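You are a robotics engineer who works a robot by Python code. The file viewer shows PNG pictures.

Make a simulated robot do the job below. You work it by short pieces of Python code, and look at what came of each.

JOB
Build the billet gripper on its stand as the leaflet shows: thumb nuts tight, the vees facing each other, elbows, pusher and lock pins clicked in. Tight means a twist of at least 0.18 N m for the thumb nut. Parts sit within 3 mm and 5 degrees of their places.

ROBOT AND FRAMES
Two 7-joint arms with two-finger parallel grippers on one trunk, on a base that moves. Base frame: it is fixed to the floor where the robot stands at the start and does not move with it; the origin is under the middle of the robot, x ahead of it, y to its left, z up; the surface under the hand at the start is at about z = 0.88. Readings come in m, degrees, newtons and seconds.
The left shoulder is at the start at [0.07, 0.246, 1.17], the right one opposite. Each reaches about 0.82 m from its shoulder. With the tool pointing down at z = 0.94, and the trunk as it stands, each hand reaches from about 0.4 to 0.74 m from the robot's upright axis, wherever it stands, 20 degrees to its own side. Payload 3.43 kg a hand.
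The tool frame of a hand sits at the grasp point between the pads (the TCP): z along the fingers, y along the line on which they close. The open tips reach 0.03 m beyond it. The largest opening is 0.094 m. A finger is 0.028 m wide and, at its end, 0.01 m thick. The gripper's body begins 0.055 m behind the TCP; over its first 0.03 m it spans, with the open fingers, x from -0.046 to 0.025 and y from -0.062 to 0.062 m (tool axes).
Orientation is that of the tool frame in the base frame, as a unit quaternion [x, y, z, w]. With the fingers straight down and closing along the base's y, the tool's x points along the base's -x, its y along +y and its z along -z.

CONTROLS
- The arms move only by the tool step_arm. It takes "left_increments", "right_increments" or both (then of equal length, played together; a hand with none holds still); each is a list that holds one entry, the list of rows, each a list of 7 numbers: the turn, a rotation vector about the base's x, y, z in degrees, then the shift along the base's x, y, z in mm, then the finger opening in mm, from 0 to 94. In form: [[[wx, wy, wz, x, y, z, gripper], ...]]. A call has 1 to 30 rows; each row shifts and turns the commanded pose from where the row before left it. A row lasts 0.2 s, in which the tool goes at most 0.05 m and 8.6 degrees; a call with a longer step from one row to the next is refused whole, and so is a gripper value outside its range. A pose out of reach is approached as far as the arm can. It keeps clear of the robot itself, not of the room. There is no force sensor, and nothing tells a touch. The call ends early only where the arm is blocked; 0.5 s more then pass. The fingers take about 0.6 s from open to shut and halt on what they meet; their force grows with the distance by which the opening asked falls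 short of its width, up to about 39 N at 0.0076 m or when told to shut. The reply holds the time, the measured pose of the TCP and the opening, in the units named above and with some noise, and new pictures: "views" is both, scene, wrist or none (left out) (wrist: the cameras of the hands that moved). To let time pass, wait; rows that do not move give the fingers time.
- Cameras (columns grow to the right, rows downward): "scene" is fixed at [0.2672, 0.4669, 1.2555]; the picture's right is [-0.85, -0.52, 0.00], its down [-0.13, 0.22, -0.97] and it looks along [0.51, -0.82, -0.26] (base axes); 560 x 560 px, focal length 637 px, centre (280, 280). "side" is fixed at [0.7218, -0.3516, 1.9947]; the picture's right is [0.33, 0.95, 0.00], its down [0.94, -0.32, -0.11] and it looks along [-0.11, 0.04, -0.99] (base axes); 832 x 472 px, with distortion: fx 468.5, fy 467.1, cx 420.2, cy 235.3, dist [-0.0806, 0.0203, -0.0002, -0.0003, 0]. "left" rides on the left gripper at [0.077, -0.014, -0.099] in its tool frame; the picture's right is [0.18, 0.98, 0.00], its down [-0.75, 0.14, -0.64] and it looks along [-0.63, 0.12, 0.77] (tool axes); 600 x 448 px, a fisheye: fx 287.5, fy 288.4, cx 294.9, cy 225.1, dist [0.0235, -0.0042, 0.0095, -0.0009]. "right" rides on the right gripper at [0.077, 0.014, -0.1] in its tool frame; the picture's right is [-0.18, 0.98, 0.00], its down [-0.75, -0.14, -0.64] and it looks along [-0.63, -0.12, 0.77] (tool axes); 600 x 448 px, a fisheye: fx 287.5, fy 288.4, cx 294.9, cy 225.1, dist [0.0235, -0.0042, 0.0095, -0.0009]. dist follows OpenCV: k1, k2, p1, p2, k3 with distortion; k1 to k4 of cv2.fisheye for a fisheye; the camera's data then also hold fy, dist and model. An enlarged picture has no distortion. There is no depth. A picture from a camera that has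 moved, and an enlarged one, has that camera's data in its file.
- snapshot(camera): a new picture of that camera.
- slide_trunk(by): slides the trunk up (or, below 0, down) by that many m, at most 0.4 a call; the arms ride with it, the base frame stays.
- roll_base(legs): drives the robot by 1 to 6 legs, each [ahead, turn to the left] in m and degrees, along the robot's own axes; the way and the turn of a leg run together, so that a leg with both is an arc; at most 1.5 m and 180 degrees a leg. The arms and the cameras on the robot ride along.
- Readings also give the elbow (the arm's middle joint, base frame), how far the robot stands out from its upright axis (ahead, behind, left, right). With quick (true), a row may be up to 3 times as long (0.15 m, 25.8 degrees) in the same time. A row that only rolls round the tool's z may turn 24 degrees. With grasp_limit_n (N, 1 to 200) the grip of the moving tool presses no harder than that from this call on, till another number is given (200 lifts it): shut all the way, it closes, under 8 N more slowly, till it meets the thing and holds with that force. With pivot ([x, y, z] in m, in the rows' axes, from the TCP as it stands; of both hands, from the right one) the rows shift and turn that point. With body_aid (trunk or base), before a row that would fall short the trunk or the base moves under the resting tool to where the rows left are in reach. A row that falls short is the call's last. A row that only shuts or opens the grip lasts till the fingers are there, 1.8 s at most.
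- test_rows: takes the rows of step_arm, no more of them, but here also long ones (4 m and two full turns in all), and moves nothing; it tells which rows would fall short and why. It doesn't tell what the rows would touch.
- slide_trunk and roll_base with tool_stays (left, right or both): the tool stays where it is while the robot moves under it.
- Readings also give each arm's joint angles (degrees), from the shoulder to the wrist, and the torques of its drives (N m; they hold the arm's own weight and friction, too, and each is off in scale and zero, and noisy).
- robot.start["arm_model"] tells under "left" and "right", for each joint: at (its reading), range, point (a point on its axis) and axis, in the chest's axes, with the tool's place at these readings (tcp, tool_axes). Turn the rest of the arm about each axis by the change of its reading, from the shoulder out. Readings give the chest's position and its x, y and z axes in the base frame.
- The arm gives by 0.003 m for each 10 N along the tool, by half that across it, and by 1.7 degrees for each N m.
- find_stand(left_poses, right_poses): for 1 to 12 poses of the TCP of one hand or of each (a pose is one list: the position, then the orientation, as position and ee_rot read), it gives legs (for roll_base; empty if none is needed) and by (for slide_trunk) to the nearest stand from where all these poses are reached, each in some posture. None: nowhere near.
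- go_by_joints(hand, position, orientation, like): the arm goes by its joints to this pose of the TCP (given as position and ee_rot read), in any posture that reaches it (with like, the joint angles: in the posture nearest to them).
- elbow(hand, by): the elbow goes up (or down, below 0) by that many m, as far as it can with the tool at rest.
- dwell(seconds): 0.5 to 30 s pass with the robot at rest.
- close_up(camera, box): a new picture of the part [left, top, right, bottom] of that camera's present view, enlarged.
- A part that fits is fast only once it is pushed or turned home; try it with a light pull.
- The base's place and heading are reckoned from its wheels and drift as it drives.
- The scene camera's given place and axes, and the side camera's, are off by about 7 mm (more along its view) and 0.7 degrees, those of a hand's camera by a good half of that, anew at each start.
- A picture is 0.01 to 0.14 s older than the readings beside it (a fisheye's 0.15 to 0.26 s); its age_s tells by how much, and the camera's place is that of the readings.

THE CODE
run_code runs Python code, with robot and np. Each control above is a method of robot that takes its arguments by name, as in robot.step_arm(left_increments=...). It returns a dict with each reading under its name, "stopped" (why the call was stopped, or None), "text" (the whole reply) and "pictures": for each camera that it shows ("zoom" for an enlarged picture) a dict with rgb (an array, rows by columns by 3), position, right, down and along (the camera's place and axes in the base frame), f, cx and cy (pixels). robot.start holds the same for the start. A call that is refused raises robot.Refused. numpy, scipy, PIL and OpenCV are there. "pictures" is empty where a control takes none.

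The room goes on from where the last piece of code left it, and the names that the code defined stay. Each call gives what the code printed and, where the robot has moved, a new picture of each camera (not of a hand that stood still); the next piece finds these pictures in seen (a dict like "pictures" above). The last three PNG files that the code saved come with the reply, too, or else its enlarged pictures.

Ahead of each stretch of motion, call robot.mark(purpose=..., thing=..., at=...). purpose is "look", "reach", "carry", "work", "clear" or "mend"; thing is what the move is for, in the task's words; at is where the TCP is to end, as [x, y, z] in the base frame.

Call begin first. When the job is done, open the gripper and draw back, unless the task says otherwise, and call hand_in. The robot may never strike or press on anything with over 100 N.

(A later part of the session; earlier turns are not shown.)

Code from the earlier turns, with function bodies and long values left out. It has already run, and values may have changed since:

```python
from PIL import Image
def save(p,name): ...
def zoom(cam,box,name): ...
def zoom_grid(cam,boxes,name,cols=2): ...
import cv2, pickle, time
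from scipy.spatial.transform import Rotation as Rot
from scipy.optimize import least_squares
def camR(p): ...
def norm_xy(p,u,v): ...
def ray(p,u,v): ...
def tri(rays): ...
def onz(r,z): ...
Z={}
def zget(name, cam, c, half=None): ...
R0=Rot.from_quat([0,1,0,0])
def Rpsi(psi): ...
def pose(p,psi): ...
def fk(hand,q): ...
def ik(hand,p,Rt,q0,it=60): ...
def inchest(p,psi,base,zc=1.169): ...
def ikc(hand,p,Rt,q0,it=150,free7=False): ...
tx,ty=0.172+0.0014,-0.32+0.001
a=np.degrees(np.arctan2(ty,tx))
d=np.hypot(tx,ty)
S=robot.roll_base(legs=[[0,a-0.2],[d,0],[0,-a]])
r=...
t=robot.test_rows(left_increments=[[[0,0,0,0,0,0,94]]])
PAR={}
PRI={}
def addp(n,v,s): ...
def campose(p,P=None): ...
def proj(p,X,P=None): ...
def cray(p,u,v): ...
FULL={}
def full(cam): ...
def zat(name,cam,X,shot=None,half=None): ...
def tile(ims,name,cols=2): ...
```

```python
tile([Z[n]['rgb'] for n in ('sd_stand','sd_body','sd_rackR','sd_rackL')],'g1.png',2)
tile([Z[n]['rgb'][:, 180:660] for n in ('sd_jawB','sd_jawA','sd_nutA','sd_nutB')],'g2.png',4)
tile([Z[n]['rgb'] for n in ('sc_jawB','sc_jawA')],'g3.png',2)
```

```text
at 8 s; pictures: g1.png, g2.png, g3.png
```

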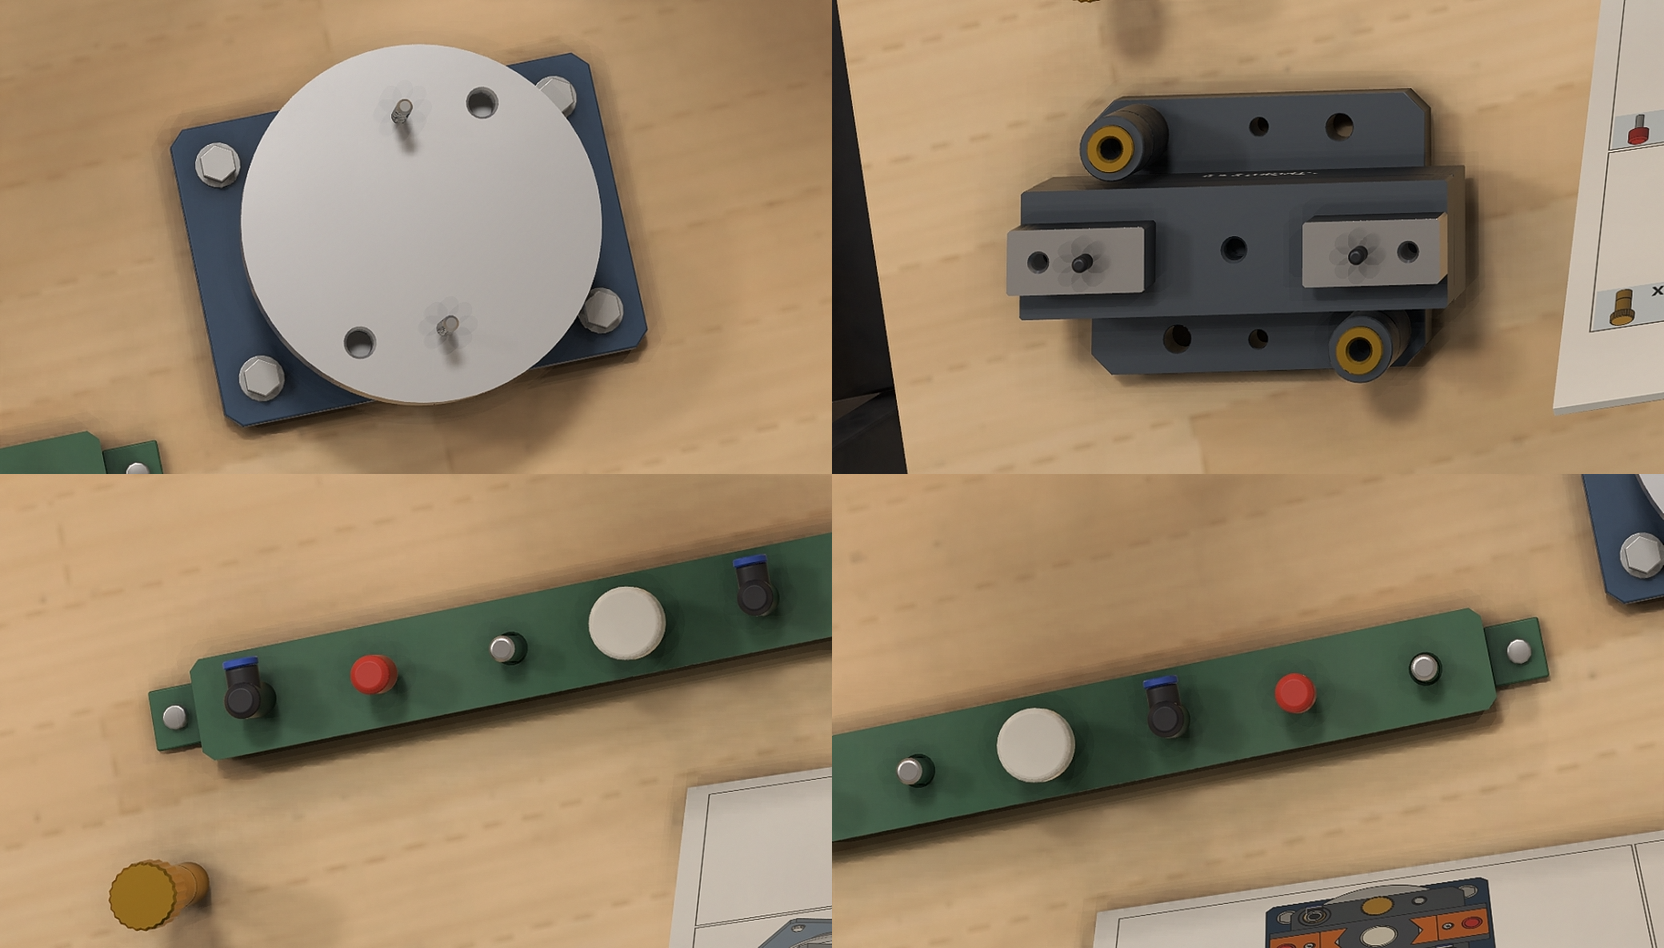

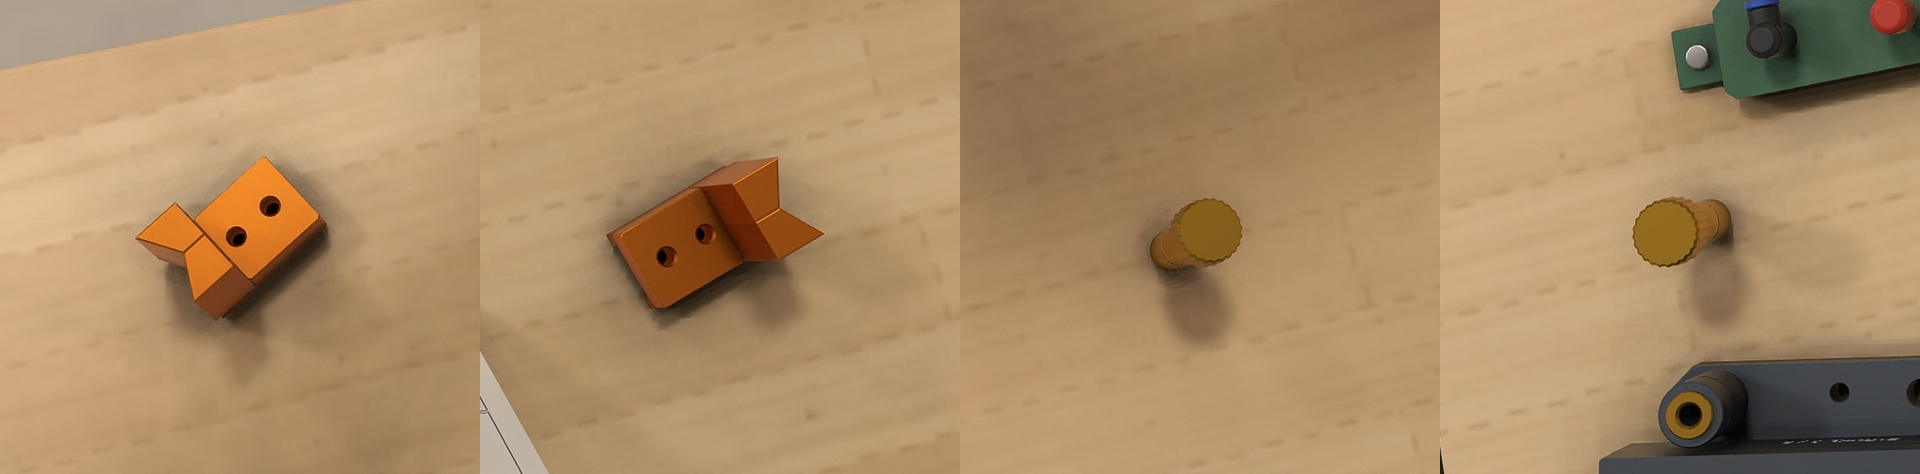

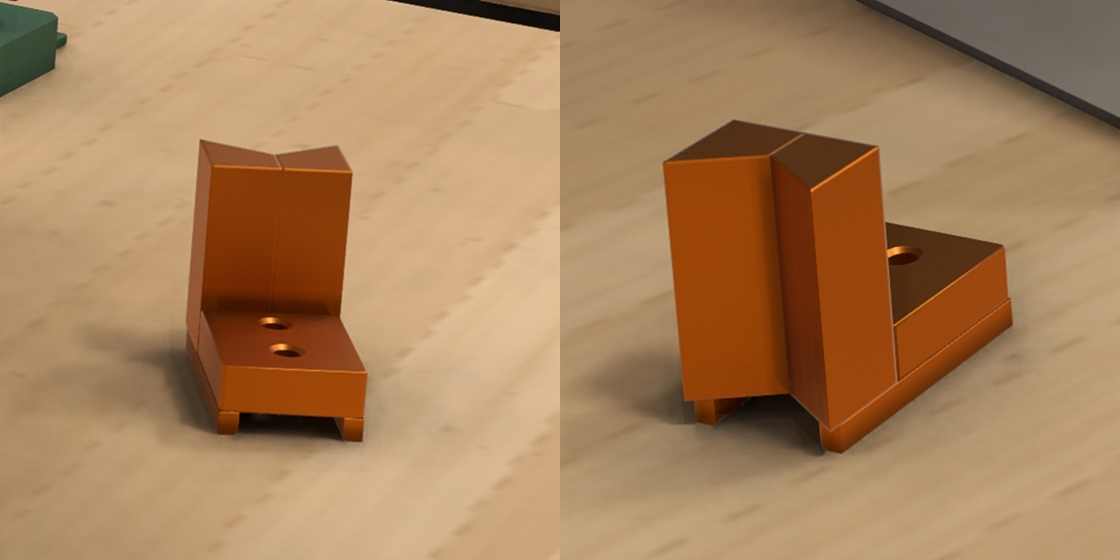

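```python
OBS={}   # (view,landmark)->(u,v,sigma)
def ob(view,sig=1.2,dx=0,dy=0,**k):
    for n,(u,v) in k.items(): OBS[(view,n)]=(u-dx,v-dy,sig)
ob('l1_stand',boltNR=(140,144),holeN=(532,354),holeF=(153,535),studN=(454,368),boltFR=(15,418))
ob('l1_rackL',pin1=(122,345),dowel1=(320,388),screwL=(460,367))
ob('l1_rackR',elb2=(135,331),pin2=(289,374),dowel2=(443,407),screwR=(85,266))
ob('l1_jawB',jBt1=(99,312),jBt2=(164,459),jBb1=(172,290),jBb2=(232,441),jBhi=(268,345),jBho=(326,328))
ob('l1_nutA',nutA=(247,355))
ob('l1_body',nutB=(117,94),portN=(171,219),bctr=(302,320),bshN=(350,213),bdhN=(426,241),chR=(92,285),cpR=(130,309))
ob('r1_rackL',pusher=(51,364),elb1=(146,356),pin1=(248,350),dowel1=(340,342),boltFR=(532,266))
ob('r1_rackR',elb2=(111,374),pin2=(256,366),dowel2=(402,353))
ob('r1_body',nutB=(182,97),portN=(152,269),bctr=(261,371),bshN=(275,221),bdhN=(362,231),chR=(68,380),cpR=(123,397),cpL=(420,422),chL=(465,416),portF=(359,462))
ob('sc_standT',studF=(117,132),studN=(432,220),holeF=(208,195),holeN=(333,376),dowel1=(419,122),pin1=(526,47))
ob('sc_standL',boltFL=(121,267),boltNL=(451,391)); ob('sc_standR',boltNR=(400,166))
ob('sc_body',cpL=(97,186),cpR=(305,141),chR=(336,151),bctr=(201,222),portN=(381,222),bshN=(287,342),bdhN=(220,358),pusher=(430,431),dowel2=(514,426),elb1=(337,489))
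ob('sc_rackR',nutB=(266,139),pin2=(307,270),elb2=(381,239))
ob('sc_nutA',nutA=(282,154))
ob('sc_jawB',jBt2=(200,140),jBt1=(338,146),jBb2=(213,166),jBb1=(352,171),jBhi=(276,323),jBho=(287,350))
ob('sc_jawA',jAt2=(104,162),jAt1=(251,189),jAb2=(173,121),jAb1=(318,147),jAho=(343,255))
ob('sd_stand',boltNR=(218,163),boltFR=(263,378),boltFL=(603,311),boltNL=(557,95),holeN=(482,103),holeF=(359.5,342.5),studN=(404,106),studF=(451,323))
ob('sd_body',dx=832,portN=(1110,148),portF=(1359,350),bctr=(1233.5,249),bshN=(1259,126.5),bdhN=(1339.5,126),bshF=(1258,339),bdhF=(1177,338.5),chR=(1038,261.5),chL=(1407,251),cpR=(1078,265),cpL=(1354,256))
ob('sd_rackR',dy=474,screwR=(174,717),elb2=(241,701),pin2=(371,675),dowel2=(501,649),pusher=(625,623),elb1=(755,597))
ob('sd_rackL',dx=832,dy=474,pin1=(1295,693),dowel1=(1424,668),screwL=(1519,651))
ob('sd_jawB',dx=-180,jBt1=(136,238),jBt2=(193,302),jBb1=(175,203),jBb2=(230,269),jBhi=(236,237),jBho=(270,206))
ob('sd_jawA',dx=300,jAt1=(778,157),jAt2=(823,233),jAb1=(732,179),jAb2=(779,261),jAho=(666,257),jAhi=(706,234))
ob('sd_nutA',dx=780,nutA=(1211,230)); ob('sd_nutB',dx=1260,nutB=(1665,232))
def addshot(n): addp(n,np.zeros(6),[.0007]*3+[.001]*3)
addshot('L1');addshot('R1')
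def initlm():
    for n in sorted({k[1] for k in OBS}):
        if n in PAR: continue
        rs=[cray(Z[v],*o[:2]) for (v,m),o in OBS.items() if m==n]
        X=tri(rs)[0] if len({Z[v]['cam']+str(Z[v].get('shot')) for (v,m) in OBS if m==n})>1 else onz(rs[0],0.9)
        addp(n,X,0.1)
EXTRA=[]  # extra residual functions of P
def solve(free=None,verbose=True):
    initlm()
    names=[n for n in PAR if free is None or n in free]
    idx={};k=0
    for n in names: idx[n]=slice(k,k+PAR[n].size);k+=PAR[n].size
    byv={}
    for (v,n),o in OBS.items(): byv.setdefault(v,[]).append((n,o))
    def unpack(x):
        P=dict(PAR)
        for n in names: P[n]=x[idx[n]].reshape(PAR[n].shape)
        return P
    def res(x):
        P=unpack(x); out=[]
        for v,L in byv.items():
            o=np.array([a[1] for a in L]); u=proj(Z[v],np.array([P[a[0]] for a in L]),P)
            out.append(((u-o[:,:2])/o[:,2:3]).ravel())
        for n in names: out.append(np.ravel((P[n]-PRI[n][0])/PRI[n][1]))
        for f in EXTRA: out.append(np.ravel(f(P)))
        return np.concatenate(out)
    x0=np.concatenate([PAR[n].ravel() for n in names])
    s=least_squares(res,x0,x_scale=1e-3,loss='soft_l1',f_scale=2.,max_nfev=30)
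    PAR.update(unpack(s.x))
    C=np.linalg.pinv(s.jac.T@s.jac); global SIG; SIG={n:np.sqrt(np.diag(C))[idx[n]] for n in names}
    if verbose:
        E=[]
        for (v,n),o in OBS.items():
            e=proj(Z[v],PAR[n])-o[:2]; E.append(np.linalg.norm(e))
            if np.linalg.norm(e)>2.2*o[2]: print('  big',v,n,e.round(1))
        print('rms px',np.sqrt(np.mean(np.square(E))).round(2))
        for n in names:
            if PAR[n].size==6: print(n,(PAR[n][:3]*1000).round(1),np.degrees(PAR[n][3:]).round(2),'+-',(SIG[n][:3]*1000).round(1))
# same-height constraints
def samez(*ns,s=0.0002): EXTRA.append(lambda P:[(P[a][2]-P[ns[0]][2])/s for a in ns[1:]])
samez('boltNR','boltFR','boltFL','boltNL');samez('holeN','holeF');samez('studN','studF');samez('nutA','nutB');samez('pin1','pin2');samez('dowel1','dowel2');samez('elb1','elb2');samez('screwL','screwR')
samez('jBt1','jBt2','jAt1','jAt2');samez('jBb1','jBb2','jAb1','jAb2');samez('jBhi','jBho','jAhi','jAho');samez('portN','portF');samez('bshN','bdhN','bshF','bdhF');samez('chR','chL');samez('cpR','cpL')
solve()
for n in PAR:
    if PAR[n].size==3: print(n,PAR[n],(SIG[n]*1000).round(1))
```

```text
big l1_stand studN [-1.3 -2.8]
  big sc_standT pin1 [1.2 2.8]
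  big sd_jawB jBb2 [ 2.3 -1.3]
rms px 1.03
cam_scene [-1.1  3.1 11.8] [0.65 0.13 0.03] +- [5.8 4.2 8.6]
cam_side [-3.5  0.4  1.5] [-0.3  -0.01  0.31] +- [4.5 5.  6.9]
cam_left [ 2.8 -3.  -0.7] [ 0.04  0.25 -0.15] +- [3.2 3.1 3.3]
cam_right [-0.6  3.5  0.2] [-0.02 -0.18  0.25] +- [3.5 3.3 3.4]
L1 [ 0.1 -0.1 -0. ] [ 0.  0. -0.] +- [0.7 0.7 0.7]
R1 [-0.   0.1  0. ] [-0. -0.  0.] +- [0.7 0.7 0.7]
bctr [ 0.8173 -0.7125  0.9264] [4.6 3.7 4.8]
bdhF [ 0.8459 -0.7553  0.8925] [4.9 4.  5. ]
bdhN [ 0.7889 -0.6696  0.8925] [4.4 3.5 5. ]
boltFL [ 0.6856 -0.1514  0.8966] [4.  4.6 4.9]
boltFR [ 0.6665 -0.2856  0.8967] [3.8 3.7 4.9]
boltNL [ 0.6    -0.1389  0.8968] [3.7 4.6 4.9]
boltNR [ 0.5811 -0.2743  0.8967] [3.5 3.7 4.9]
bshF [ 0.8567 -0.7251  0.8925] [4.9 3.8 5. ]
bshN [ 0.7783 -0.6998  0.8925] [4.4 3.6 5. ]
chL [ 0.8388 -0.6456  0.9408] [4.7 3.5 4.7]
chR [ 0.7961 -0.7793  0.9407] [4.6 3.9 4.7]
cpL [ 0.8328 -0.663   0.9473] [4.7 3.5 4.6]
cpR [ 0.8014 -0.7623  0.9472] [4.6 3.9 4.6]
dowel1 [ 0.6804 -0.3812  0.9148] [3.7 3.3 4.8]
dowel2 [ 0.6524 -0.5794  0.9148] [3.6 3.  4.8]
elb1 [ 0.6663 -0.4803  0.9202] [3.7 3.1 4.8]
elb2 [ 0.6385 -0.6787  0.9202] [3.7 3.3 4.8]
holeF [ 0.6687 -0.2498  0.94  ] [3.8 3.9 4.6]
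holeN [ 0.5981 -0.1751  0.94  ] [3.6 4.3 4.6]
jAb1 [ 0.8063 -0.0111  0.936 ] [4.8 5.7 4.7]
jAb2 [ 0.8406 -0.0055  0.9357] [5.  5.8 4.7]
jAhi [ 0.8255 -0.0166  0.8979] [4.9 5.7 4.9]
jAho [ 0.8287 -0.0349  0.8979] [4.9 5.5 4.9]
jAt1 [0.8035 0.0084 0.9359] [4.8 5.8 4.7]
jAt2 [0.8366 0.0145 0.9359] [5.  5.9 4.7]
jBb1 [ 0.4748 -0.4783  0.9358] [3.2 2.9 4.7]
jBb2 [ 0.5058 -0.4654  0.9357] [3.2 3.  4.7]
jBhi [ 0.4869 -0.4643  0.8979] [3.2 3.  4.9]
jBho [ 0.4798 -0.4477  0.8979] [3.2 3.  4.9]
jBt1 [ 0.4827 -0.4968  0.9359] [3.2 2.9 4.7]
jBt2 [ 0.5137 -0.4836  0.9358] [3.2 2.9 4.7]
nutA [0.672  0.0132 0.9329] [4.2 5.7 4.7]
nutB [ 0.6974 -0.7321  0.933 ] [4.  3.6 4.7]
pin1 [ 0.6731 -0.4308  0.9211] [3.7 3.2 4.8]
pin2 [ 0.6454 -0.6293  0.921 ] [3.6 3.1 4.8]
portF [ 0.8692 -0.6785  0.9259] [4.9 3.7 4.8]
portN [ 0.7653 -0.7463  0.926 ] [4.4 3.7 4.8]
pusher [ 0.6593 -0.53    0.9248] [3.6 3.  4.7]
screwL [ 0.6856 -0.3446  0.8869] [3.8 3.5 5. ]
screwR [ 0.6332 -0.7162  0.8868] [3.7 3.5 5. ]
studF [ 0.6737 -0.218   0.964 ] [3.8 4.1 4.5]
studN [ 0.5923 -0.2061  0.9641] [3.6 4.1 4.5]
at 8 s; pictures: none, as the robot has not moved
```

```python
zget('l1_fa','left',(180,200))['shot']='L1'; zget('l1_fb','left',(400,230))['shot']='L1'
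zget('r1_fa','right',(195,222))['shot']='R1'; zget('r1_fb','right',(415,190))['shot']='R1'
tile([Z[n]['rgb'] for n in ('l1_fa','l1_fb','r1_fa','r1_fb')],'g1.png',2)
zget('sc1_fing','scene',(445,180))
tile([cv2.resize(Z['sc1_fing']['rgb'],None,fx=1.5,fy=1.5,interpolation=cv2.INTER_CUBIC)],'g2.png')
# nominal mounts from readings
for h in ('left','right'):
    for st,p in ((robot.start,robot.start['pictures'][h]),(S,FULL[h])):
        Rt=Rot.from_quat(st[h+'_ee_rot']); print(h,Rt.inv().apply(p['position']-np.array(st[h+'_position'])),(Rt.inv().as_matrix()@camR(p)).T.round(4).tolist())
```

```text
left [ 0.0766 -0.0149 -0.0989] [[0.1836, 0.983, -0.0006], [-0.7536, 0.1404, -0.6422], [-0.6312, 0.1184, 0.7666]]
left [ 0.0764 -0.0129 -0.1004] [[0.1832, 0.9831, 0.0028], [-0.7537, 0.1423, -0.6416], [-0.6311, 0.1155, 0.767]]
right [ 0.0763  0.015  -0.0978] [[-0.181, 0.9834, -0.0001], [-0.7545, -0.1389, -0.6413], [-0.6308, -0.116, 0.7672]]
right [ 0.077   0.015  -0.0986] [[-0.1821, 0.9833, 0.002], [-0.7529, -0.1381, -0.6435], [-0.6325, -0.1188, 0.7654]]
at 8 s; pictures: g1.png, g2.png
```

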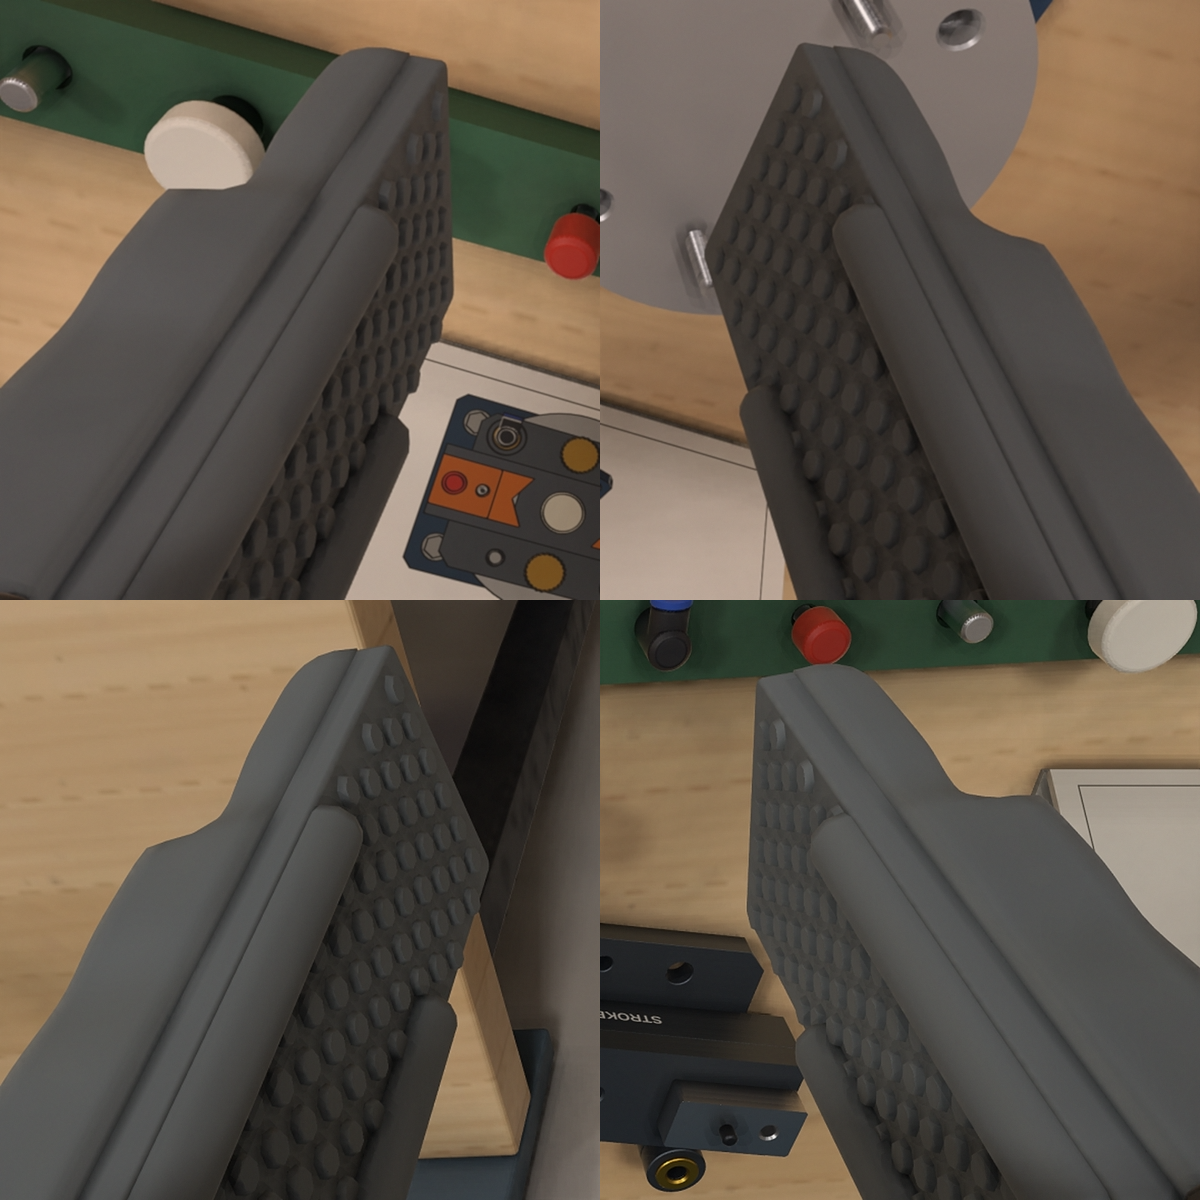

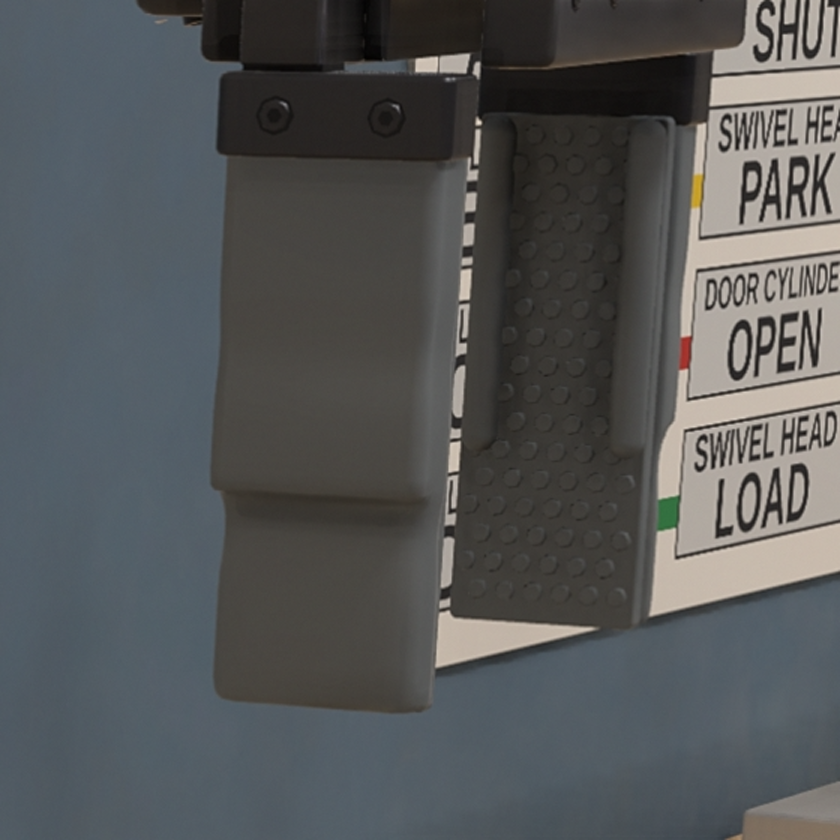

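```python
def mount(h):
    s=-1 if h=='left' else 1
    r=np.array([-s*0.1828,0.9831,0.]); r/=np.linalg.norm(r)
    a=np.array([-0.6312,-s*0.1174,0.7667]); a-=r*(a@r); a/=np.linalg.norm(a)
    return np.array([0.0768,s*0.0143,-0.0995]),np.array([r,np.cross(a,r),a]).T
MNT={h:mount(h) for h in ('left','right')}
def toolpose(p,P=None,shot=True):
    P=P or PAR
    R=camR(p); U,_,Vt=np.linalg.svd(R); R=U@Vt; o=np.array(p['position'])
    if shot and p.get('shot') in P:
        e=P[p['shot']]; o=o+R@e[:3]; R=R@Rot.from_rotvec(e[3:]).as_matrix()
    t,M=MNT[p['cam']]; Rt=R@M.T
    return o-Rt@t,Rt
addp('f_tip',[0.0135,0.001,0.0297],[0.0005,0.001,0.0003]); addp('f_b1',[0.011,0.0005,0.026],[0.003,0.001,0.003]); addp('f_b2',[0.011,0.0005,0.018],[0.003,0.001,0.005])
FOBS=[] # view, handview, feature, sx, sy, gap, u,v,sig
def fres(P):
    out=[]
    for v,hv,f,sx,sy,g,u,w,s in FOBS:
        o,R=toolpose(Z[hv],P); a=P[f]
        out.append((proj(Z[v],o+R@np.array([sx*a[0],sy*(g/2+a[1]),a[2]]),P)-[u,w])/s)
    return np.array(out)
EXTRA.append(fres)
for v,sy,n,fa,b1,b2 in [('l1_fa',-1,(443,62),(452,297),(437,105),(415,152)),('l1_fb',1,(203,43),(108,262),(212,101),(238,153)),('r1_fa',-1,(388,47),(488,265),(395,89),(372,138)),('r1_fb',1,(160,80),(149,318),(176,134),(206,175))]:
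    FOBS+= [(v,v,'f_tip',1,sy,0.0943,*n,3),(v,v,'f_tip',-1,sy,0.0943,*fa,3),(v,v,'f_b1',1,sy,0.0943,*b1,2),(v,v,'f_b2',1,sy,0.0943,*b2,2)]
FOBS+=[('sc1_fing','l1_fa','f_tip',-1,-1,0.0943,452/1.5,613/1.5,2),('sc1_fing','l1_fa','f_tip',1,-1,0.0943,638/1.5,627/1.5,2),('sc1_fing','l1_fa','f_b1',1,-1,0.0943,618/1.5,597/1.5,1.5),('sc1_fing','l1_fa','f_b1',-1,-1,0.0943,477/1.5,588/1.5,1.5),('sc1_fing','l1_fa','f_b2',1,-1,0.0943,622/1.5,541/1.5,1.5)]
solve()
print(fres(PAR).round(1).tolist())
for n in ('f_tip','f_b1','f_b2','holeN','holeF','dowel1','dowel2','studN','studF','bctr','nutA'): print(n,PAR[n],(SIG[n]*1000).round(1))
```

```text
big l1_stand studN [-1.1 -2.5]
  big r1_rackR pin2 [2.4 2.1]
  big sc_standT pin1 [1.2 3. ]
  big sd_jawB jBb2 [ 2.4 -1.3]
rms px 1.07
cam_scene [ 7.7  3.7 13.1] [ 0.67 -0.23 -0.06] +- [2.2 1.3 3.1]
cam_side [-5.4 -2.2  3. ] [-0.37 -0.09 -0.06] +- [2.7 3.8 2.8]
cam_left [-0.4 -4.1 -0.7] [ 0.01  0.45 -0.5 ] +- [0.3 0.4 0.7]
cam_right [-4.7 -0.7 -0.1] [-0.37  0.08 -0.  ] +- [0.4 0.5 0.7]
L1 [ 0.2 -1.5 -1. ] [ 0.01 -0.    0.04] +- [0.7 1.  0.8]
R1 [0.4 1.5 0.9] [-0.02 -0.    0.05] +- [0.7 1.1 0.8]
[[2.2, -0.9], [0.8, 0.2], [0.2, 1.9], [-1.8, 0.5], [3.0, 2.1], [0.7, -0.3], [-0.6, -1.2], [-1.6, -1.8], [1.5, -1.8], [0.6, -0.7], [-0.8, 1.4], [-0.6, 1.9], [1.4, 0.9], [0.7, 0.3], [-0.0, -1.6], [-1.2, -1.3], [0.3, 0.1], [-0.2, -0.4], [-0.0, 0.2], [-0.4, 0.0], [-0.1, -0.7]]
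f_tip [0.014  0.0014 0.0297] [0.1 0.3 0.3]
f_b1 [0.0107 0.0015 0.0257] [0.2 0.2 0.4]
f_b2 [0.0107 0.0016 0.0171] [0.3 0.3 0.5]
holeN [ 0.5949 -0.1781  0.9396] [1.2 1.2 1.3]
holeF [ 0.6659 -0.2523  0.9396] [1.2 1.1 1.3]
dowel1 [ 0.6785 -0.3834  0.9145] [1.2 0.8 1.3]
dowel2 [ 0.6518 -0.5817  0.9145] [1.1 0.7 1.3]
studN [ 0.5894 -0.2091  0.9637] [1.1 1.1 1.2]
studF [ 0.6707 -0.2204  0.9636] [1.3 1.2 1.2]
bctr [ 0.8175 -0.7136  0.9263] [1.5 1.  1.4]
nutA [0.6676 0.0104 0.9325] [1.4 1.8 1.3]
at 8 s; pictures: none, as the robot has not moved
```

```python
def Rstate(s): return Rot.from_rotvec(np.radians([s[4],s[5],0]))*Rpsi(s[3])
def state_of(o,Rt,psi_near):
    z=Rt[:,2]; ax=np.cross([0,0,-1.],z); n=np.linalg.norm(ax)
    tl=ax/n*np.arcsin(n) if n>1e-9 else np.zeros(3)
    Rz=Rot.from_rotvec(tl).inv()*Rot.from_matrix(Rt)*R0.inv()
    psi=np.degrees(Rz.as_rotvec()[2]); psi+=360*round((psi_near-psi)/360)
    return np.r_[o,psi,np.degrees(tl[:2])]
CMD={}
def actual(h):
    p=full(h); o,Rt=toolpose(p,shot=False); return state_of(o,Rt,CMD[h][3] if h in CMD else 0)
for h in ('left','right'): CMD[h]=np.r_[actual(h),94.]; print(h,CMD[h])
def W(h,p=None,psi=None,g=None,tilt=None,base=None):
    s=(CMD[h] if base is None else base).copy()
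    if p is not None: s[:3]=p
    if psi is not None: s[3]=psi
    if tilt is not None: s[4:6]=tilt
    if g is not None: s[6]=g
    return s
def plan(h,wps,v=0.04,w=8.3,n=None,rnd=0.5,ease=2):
    """states along a rounded path; v m/row, w deg/row"""
    Pn=np.array([CMD[h]]+list(wps)); D=np.diff(Pn,axis=0)
    c=np.maximum.reduce([np.linalg.norm(D[:,:3],axis=1)/v,np.linalg.norm(D[:,3:6],axis=1)/w,np.abs(D[:,6])/40,np.full(len(D),1e-3)])
    T=np.r_[0,np.cumsum(c)]; N=400; t=np.linspace(0,T[-1],N)
    X=np.stack([np.interp(t,T,Pn[:,i]) for i in range(7)],1)
    for k in range(1,len(Pn)-1):   # round the corners (quadratic blend)
        r=min(rnd*2,0.45*c[k-1],0.45*c[k])
        m=np.abs(t-T[k])<r
        if m.any():
            a=Pn[k]-D[k-1]*r/c[k-1]; b=Pn[k]+D[k]*r/c[k]; s=((t[m]-T[k]+r)/(2*r))[:,None]
            X[m]=(1-s)**2*a+2*s*(1-s)*Pn[k]+s**2*b
    if n is None: n=max(int(np.ceil(T[-1]+ease*min(1,T[-1]/2))),1)
    sp=np.minimum(1,np.minimum(np.arange(1,n+1),np.arange(n,0,-1))/(ease+1)); u=np.cumsum(sp)/sp.sum()*T[-1]
    return np.stack([np.interp(u,t,X[:,i]) for i in range(7)],1)
def torows(h,X):
    prev=CMD[h]; rows=[]
    for s in X:
        rv=np.degrees((Rstate(s)*Rstate(prev).inv()).as_rotvec())
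        rows.append([float(x) for x in np.r_[rv,(s[:3]-prev[:3])*1000,np.clip(s[6],0,94)]]); prev=s
    return rows
LOG=[]
def run(test=False,quiet=False,**kw):
    global S
    Xs={h:kw.pop(h) for h in ('left','right') if h in kw}
    n=max(len(x) for x in Xs.values())
    Xs={h:np.vstack([x]+[x[-1:]]*(n-len(x))) for h,x in Xs.items()}
    if test:
        print(n,'rows',robot.test_rows(**{h+'_increments':[torows(h,x[:30])] for h,x in Xs.items()})['text']); return
    for k in range(0,n,30):
        S=robot.step_arm(**{h+'_increments':[torows(h,x[k:k+30])] for h,x in Xs.items()},**kw)
        for h,x in Xs.items(): CMD[h]=x[k:k+30][-1].copy()
        if S['stopped']: print('STOPPED',S['stopped'],S['text']); break
    for h in Xs: report(h,quiet)
    return S
ACT={}
def report(h,quiet=False):
    a=actual(h); ACT[h]=a
    LOG.append(dict(h=h,t=S['clock'],cmd=CMD[h].copy(),act=a,pos=np.array(S[h+'_position']),rot=S[h+'_ee_rot'],q=np.array(S[h+'_joint angles']),tau=np.array(S[h+'_joint torques']),gap=S[h+'_finger_gap']))
    if not quiet: print(h,'t',S['clock'],'act',a[:3],a[3:].round(2),'act-cmd mm',((a[:3]-CMD[h][:3])*1000).round(1),(a[3:]-CMD[h][3:6]).round(2),'read-act',((S[h+'_position']-a[:3])*1000).round(1),'gap',S[h+'_finger_gap'],'\n   q',S[h+'_joint angles'],'tau',S[h+'_joint torques'],'trunk',S['trunk travel left (down, up)'])
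XL=plan('left',[W('left',[0.6676,0.0104,1.07],180,50,[0,0])])
XR=plan('right',[W('right',[0.6785,-0.3834,1.03],82,32,[0,0])],n=len(XL))
run(test=True,left=XL,right=XR)
```

```text
left [ 0.5192 -0.3602  1.1678 -0.2042 -0.0466  0.0013 94.    ]
right [ 0.5163 -0.7886  1.2526 -0.4191 -0.0224  0.255  94.    ]
24 rows right hand would fall short: row 2, 3, 4, 5, 6, 7, 8, 9, 10, 11, 12, 14 (row 2: joint 1, 5 at its end (1 is at the shoulder); short by 0.016 m and 3.0 degrees; another posture of the arm reaches the last pose; with body_aid the robot looks for a place from which the rows are in reach)
at 8 s; pictures: scene, side
```

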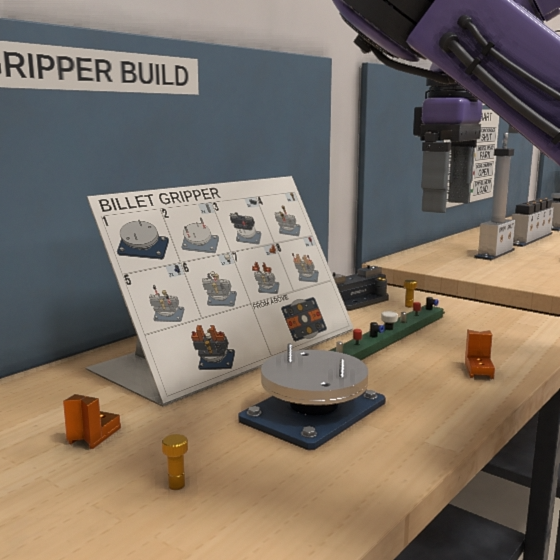

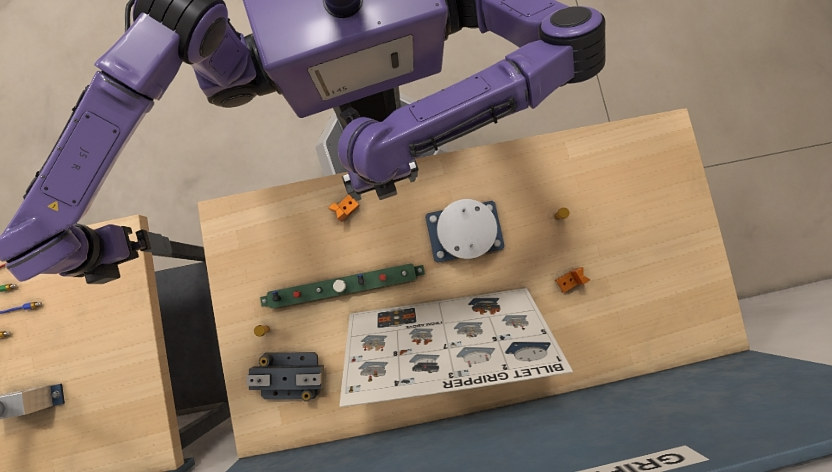

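```python
def longtest(h,wps):
    print(robot.test_rows(**{h+'_increments':[torows(h,np.array(wps))]})['text'])
for via in ([0.60,-0.76,1.15],[0.64,-0.74,1.15],[0.56,-0.78,1.12],[0.66,-0.68,1.10]):
    XR=plan('right',[W('right',via,20,70,[0,0]),W('right',[0.6785,-0.3834,1.03],82,32,[0,0])],n=len(XL),rnd=2)
    print(via); run(test=True,left=XL,right=XR)
w=lambda p,psi: W('right',p,psi,40,[0,0])
longtest('right',[w([0.64,-0.74,1.15],20),w([0.6785,-0.3834,1.03],82),w([0.6785,-0.3834,0.93],82),w([0.666,-0.252,1.0],82),w([0.652,-0.58,0.93],82),w([0.595,-0.178,1.0],82),w([0.8175,-0.7136,1.0],72),w([0.8175,-0.7136,0.94],72),w([0.8175,-0.7136,1.05],72),w([0.63,-0.215,1.05],82),w([0.63,-0.215,1.0],82)])
```

```text
[0.6, -0.76, 1.15]
24 rows every row is in reach
[0.64, -0.74, 1.15]
24 rows every row is in reach
[0.56, -0.78, 1.12]
24 rows right hand would fall short: row 2, 4, 7, 9, 10, 12 (row 2: joint 1, 5 at its end (1 is at the shoulder); short by 0.009 m and 1.0 degrees; another posture of the arm reaches the last pose; with body_aid the robot looks for a place from which the rows are in reach)
[0.66, -0.68, 1.1]
24 rows right hand would fall short: row 3 (row 3: joint 1, 5 at its end (1 is at the shoulder); short by 0.025 m and 2.0 degrees; another posture of the arm reaches the last pose; with body_aid the robot looks for a place from which the rows are in reach)
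right hand would fall short: row 4, 6, 10, 11 (row 4: the arm would meet the other arm; short by 0.094 m and 0.0 degrees; no clear posture reaches the last pose from here; it does with the base 0.3 m ahead and 0.0 to the left and the trunk moved by -0.3; it does with the tool turned by [12.0, 9.0, 0.0] degrees about the base axes; with body_aid the robot looks for a place from which the rows are in reach)
at 8 s; pictures: scene, side
```

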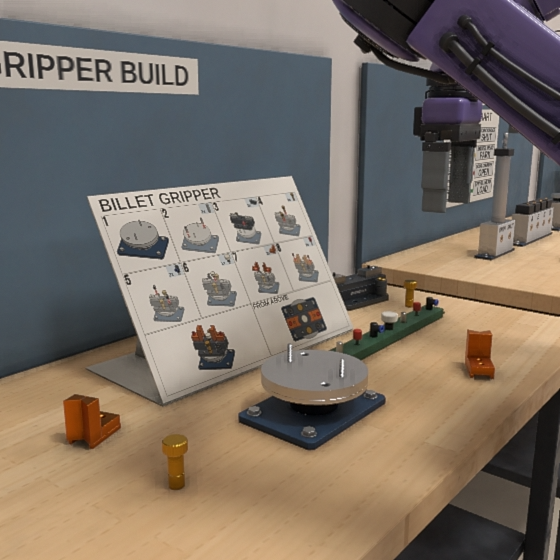

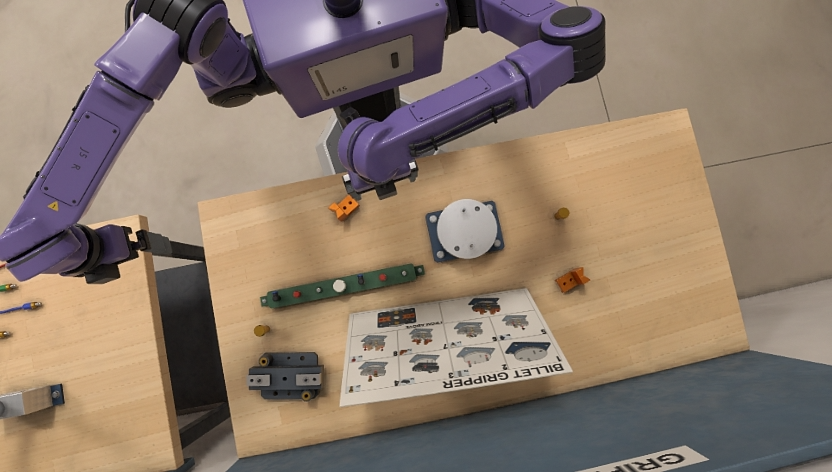

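```python
def longtest2(Lw,Rw):
    n=max(len(Lw),len(Rw)); Lw=Lw+[Lw[-1]]*(n-len(Lw)); Rw=Rw+[Rw[-1]]*(n-len(Rw))
    print(robot.test_rows(left_increments=[torows('left',np.array(Lw))],right_increments=[torows('right',np.array(Rw))])['text'])
Rw=[w([0.62,-0.75,1.15],20),w([0.6785,-0.3834,1.03],82),w([0.6785,-0.3834,0.93],82),w([0.666,-0.252,1.0],82),w([0.652,-0.58,0.93],82),w([0.595,-0.178,1.0],82),w([0.8175,-0.7136,1.0],72),w([0.8175,-0.7136,0.94],72),w([0.8175,-0.7136,1.05],72),w([0.63,-0.215,1.05],82),w([0.63,-0.215,1.0],82)]
for lp in ([0.6676,0.0104,1.07],[0.6676,0.06,1.07]):
    longtest2([W('left',[0.6,-0.15,1.12],90,50,[0,0]),W('left',lp,180,50,[0,0])],Rw)
```

```text
right hand would fall short: row 6 (row 6: the arm would meet the robot's body; short by 0.01 m and 0.0 degrees; no clear posture reaches the last pose from here; it does with the base 0.3 m ahead and 0.0 to the left and the trunk moved by -0.3; it does with the tool turned by [12.0, 9.0, 0.0] degrees about the base axes; with body_aid the robot looks for a place from which the rows are in reach)
right hand would fall short: row 6 (row 6: the arm would meet the robot's body; short by 0.01 m and 0.0 degrees; no clear posture reaches the last pose from here; it does with the base 0.3 m ahead and 0.0 to the left and the trunk moved by -0.3; it does with the tool turned by [12.0, 9.0, 0.0] degrees about the base axes; with body_aid the robot looks for a place from which the rows are in reach)
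at 8 s; pictures: scene, side
```

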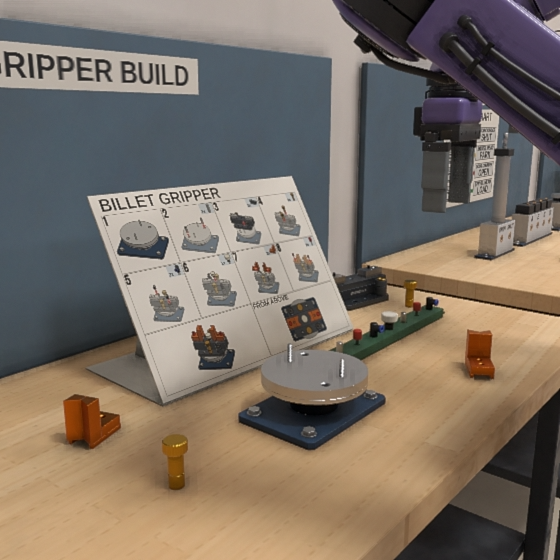

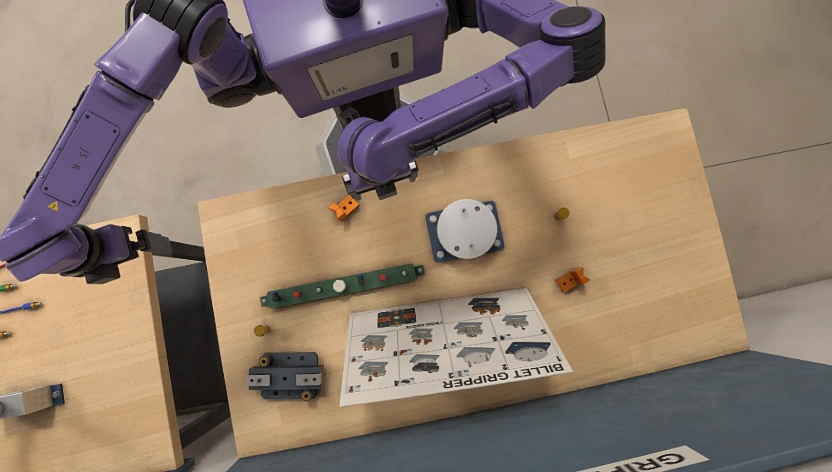

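```python
BASE=(0.1609,-0.3205,-0.3)
def qfor(h,p,psi,q0,zc=1.169):
    pc,Rc=inchest(p,psi,BASE,zc); return ikc(h,pc,Rc,q0)
def fkb(h,q,zc=1.169):
    x,Rm,pts,_=fk(h,q); Rb=Rot.from_euler('z',BASE[2],degrees=True); t=np.array([BASE[0],BASE[1],zc])
    return Rb.apply(x)+t,Rb.as_matrix()@Rm,Rb.apply(pts)+t
pc,Rc=inchest([0.6785,-0.3834,1.03],82,BASE)
q1,e=ik('right',pc,Rc,[121,22,50,101,95,75,140]); print(q1.round(),e)
q0=np.array(S['right_joint angles'])
for s in np.linspace(0,1,8):
    x,Rm,pts=fkb('right',q0+(q1-q0)*s); print(x.round(3),Rm[:,2].round(2),pts[3].round(2))
for p,psi in [([0.595,-0.178,0.97],82),([0.666,-0.252,0.97],82),([0.63,-0.215,1.0],82),([0.676,-0.18,1.03],172),([0.64,-0.15,1.04],82)]:
    pc,Rc=inchest(p,psi,BASE); q,e=ik('right',pc,Rc,q1); print(p,q.round(),round(e,4),fk('right',q)[2][3].round(2))
```

```text
[124.  18.  55.  89. 100.  84. 129.] 1.807444437269698e-06
[ 0.515 -0.788  1.252] [-0.  0. -1.] [ 0.3  -0.53  1.45]
[ 0.558 -0.753  1.187] [-0.23 -0.06 -0.97] [ 0.34 -0.55  1.44]
[ 0.591 -0.708  1.126] [-0.36 -0.16 -0.92] [ 0.37 -0.56  1.42]
[ 0.616 -0.653  1.073] [-0.39 -0.25 -0.89] [ 0.4  -0.57  1.41]
[ 0.635 -0.589  1.032] [-0.35 -0.29 -0.89] [ 0.42 -0.59  1.38]
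[ 0.649 -0.518  1.009] [-0.25 -0.27 -0.93] [ 0.45 -0.6   1.36]
[ 0.663 -0.447  1.007] [-0.13 -0.17 -0.98] [ 0.46 -0.62  1.34]
[ 0.678 -0.383  1.03 ] [ 0.  0. -1.] [ 0.47 -0.63  1.31]
[0.595, -0.178, 0.97] [114. -13.  63.  74. 101.  80. 150.] 0.0 [ 0.33 -0.15  0.1 ]
[0.666, -0.252, 0.97] [113.  -4.  58.  73. 101.  81. 138.] 0.0 [ 0.34 -0.2   0.1 ]
[0.63, -0.215, 1.0] [117.  -7.  62.  74. 102.  84. 142.] 0.0 [ 0.33 -0.18  0.12]
[0.676, -0.18, 1.03] [112. -18.  63.  49.  99.  97.  37.] 0.0001 [ 0.32 -0.13  0.09]
[0.64, -0.15, 1.04] [114. -21.  66.  51.  99.  97. 132.] 0.0001 [ 0.31 -0.12  0.1 ]
at 8 s; pictures: none, as the robot has not moved
```

```python
wl=lambda p,psi: W('left',p,psi,40,[0,0])
for p,psi in [([0.595,-0.463,0.97],0),([0.666,-0.482,0.94],-8),([0.666,-0.482,1.0],-8),([0.676,-0.468,1.03],-8),([0.676,-0.468,1.08],-8),([0.64,-0.496,1.04],0),([0.64,-0.496,1.09],0),([0.673,-0.433,0.94],0),([0.82,0.0,0.94],100),([0.82,0.0,1.02],100)]:
    print(p,end=' '); longtest('left',[wl(p,psi)])
```

```text
[0.595, -0.463, 0.97] every row is in reach
[0.666, -0.482, 0.94] every row is in reach
[0.666, -0.482, 1.0] every row is in reach
[0.676, -0.468, 1.03] every row is in reach
[0.676, -0.468, 1.08] every row is in reach
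[0.64, -0.496, 1.04] every row is in reach
[0.64, -0.496, 1.09] every row is in reach
[0.673, -0.433, 0.94] every row is in reach
[0.82, 0.0, 0.94] every row is in reach
[0.82, 0.0, 1.02] every row is in reach
at 8 s; pictures: scene, side
```

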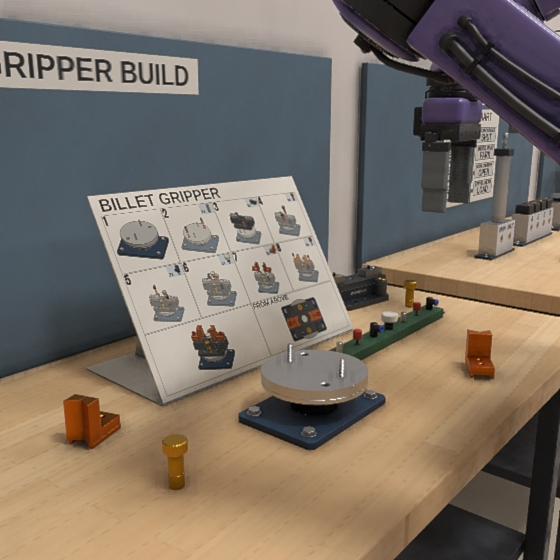

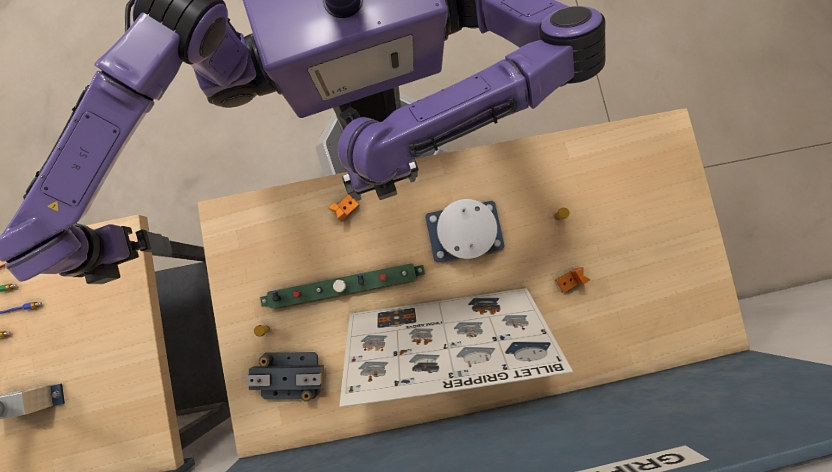

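```python
robot.mark(purpose='reach',thing='thumb nut (left hand makes room and waits above it)',at=[0.668,0.010,1.07])
run(left=XL)
pc,Rc=inchest([0.6785,-0.3834,1.03],82,BASE)
q1,e=ik('right',pc,Rc,[116,22,64,90,88,88,132]); print(q1.round(),e)
robot.mark(purpose='reach',thing='first dowel pin',at=[0.6785,-0.3834,1.03])
S=robot.go_by_joints(hand='right',position=[0.6785,-0.3834,1.03],orientation=list(map(float,Rpsi(82).as_quat())),like=list(map(float,q1)))
CMD['right']=np.array([0.6785,-0.3834,1.03,82,0,0,94.]); print(S['stopped']); report('right'); report('left')
```

```text
left t 13.4 act [0.6677 0.0088 1.0698] [180.13   0.15   0.27] act-cmd mm [ 0.1 -1.6 -0.2] [0.13 0.15 0.27] read-act [-0.7  1.   0.5] gap 0.0501 
   q [126.8, 62.2, 59.1, 99.4, 71.1, 109.7, -2.3] tau [12.31, -5.24, 9.28, -2.87, -0.17, 0.05, -0.12] trunk [-0.75, 0.09]
[117.  21.  64.  89.  89.  91. 129.] 1.118471949673025e-06
None
right t 16.9 act [ 0.6787 -0.3837  1.0293] [82.12 -0.16  0.2 ] act-cmd mm [ 0.2 -0.3 -0.7] [ 0.12 -0.16  0.2 ] read-act [ 0.6 -0.   1.2] gap 0.0942 
   q [117.6, 20.9, 63.3, 89.0, 90.0, 90.9, 129.1] tau [24.89, 0.24, 5.28, -3.06, 0.1, 0.07, 0.02] trunk [-0.75, 0.09]
left t 16.9 act [0.6676 0.0089 1.0697] [180.08   0.14   0.26] act-cmd mm [-0.  -1.5 -0.3] [0.08 0.14 0.26] read-act [-0.7  1.   0.5] gap 0.0501 
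   q [126.8, 62.2, 59.1, 99.5, 71.1, 109.6, -2.3] tau [12.29, -5.18, 9.29, -2.89, -0.09, 0.01, -0.12] trunk [-0.75, 0.09]
at 17 s; pictures: scene, right, left, side
```

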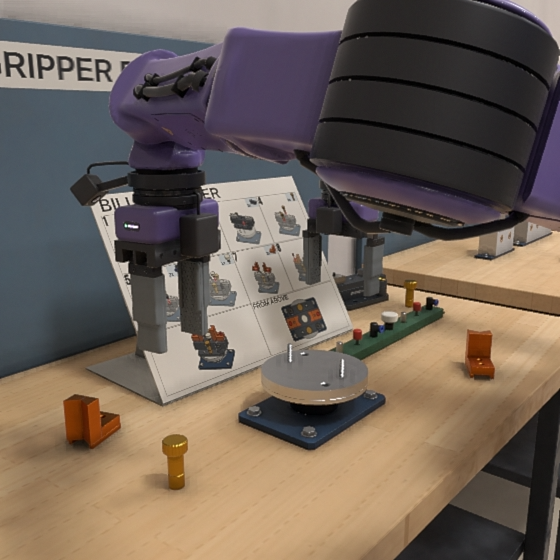

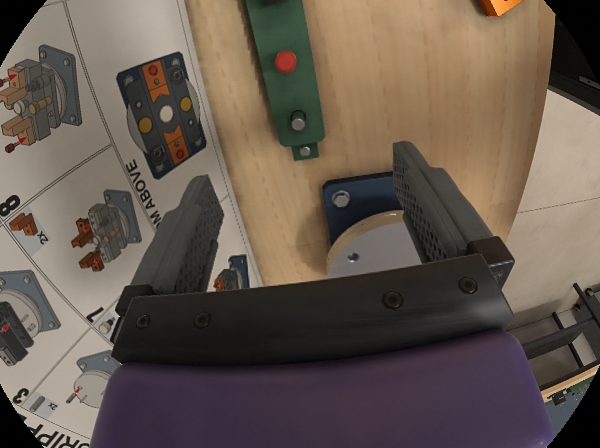

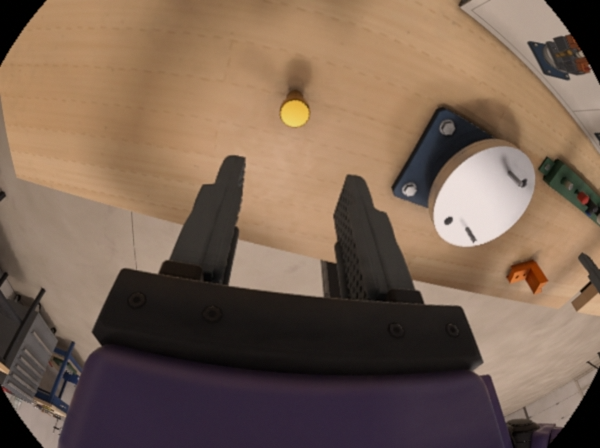

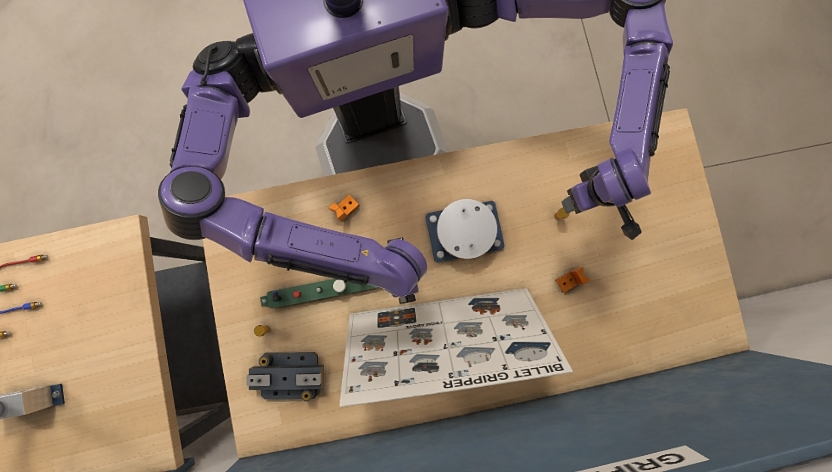

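```python
addshot('L2');addshot('R2')
zat('r2_dow','right',PAR['dowel1']+[0,-0.005,-0.005],'R2'); zat('r2_stand','right',(PAR['holeF']+PAR['boltFR'])/2,'R2'); zat('r2_pin','right',PAR['pin1'],'R2')
zat('l2_nut','left',PAR['nutA'],'L2'); zat('l2_st1','left',PAR['holeN']*0.5+PAR['boltNL']*0.5,'L2'); zat('l2_st2','left',PAR['studF']*0.5+PAR['boltFL']*0.5,'L2')
tile([Z[n]['rgb'] for n in ('r2_dow','r2_stand','r2_pin','l2_nut','l2_st1','l2_st2')],'g1.png',3)
zget('l2_fa','left',(220,200))['shot']='L2'; zget('l2_fb','left',(365,220))['shot']='L2'
zget('sc2_r','scene',(345,265)); zget('sc2_l','scene',(172,320))
tile([Z[n]['rgb'] for n in ('l2_fa','l2_fb','sc2_r','sc2_l')],'g2.png',2)
def pred(v,*ns): print(v,{n:proj(Z[v],PAR[n]).round(1).tolist() for n in ns})
pred('r2_dow','dowel1','screwL');pred('r2_stand','holeF','boltFR');pred('r2_pin','pin1');pred('l2_nut','nutA');pred('l2_st1','holeN','boltNL','studN');pred('l2_st2','studF','boltFL','holeF')
```

```text
r2_dow {'dowel1': [310.9, 366.4], 'screwL': [343.8, 513.6]}
r2_stand {'holeF': [321.2, 463.4], 'boltFR': [252.7, 144.1]}
r2_pin {'pin1': [304.1, 340.2]}
l2_nut {'nutA': [300.5, 320.2]}
l2_st1 {'holeN': [380.0, 384.3], 'boltNL': [168.5, 240.4], 'studN': [548.6, 499.5]}
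l2_st2 {'studF': [435.2, 444.1], 'boltFL': [84.6, 240.0], 'holeF': [458.1, 432.3]}
at 17 s; pictures: g1.png, g2.png
```

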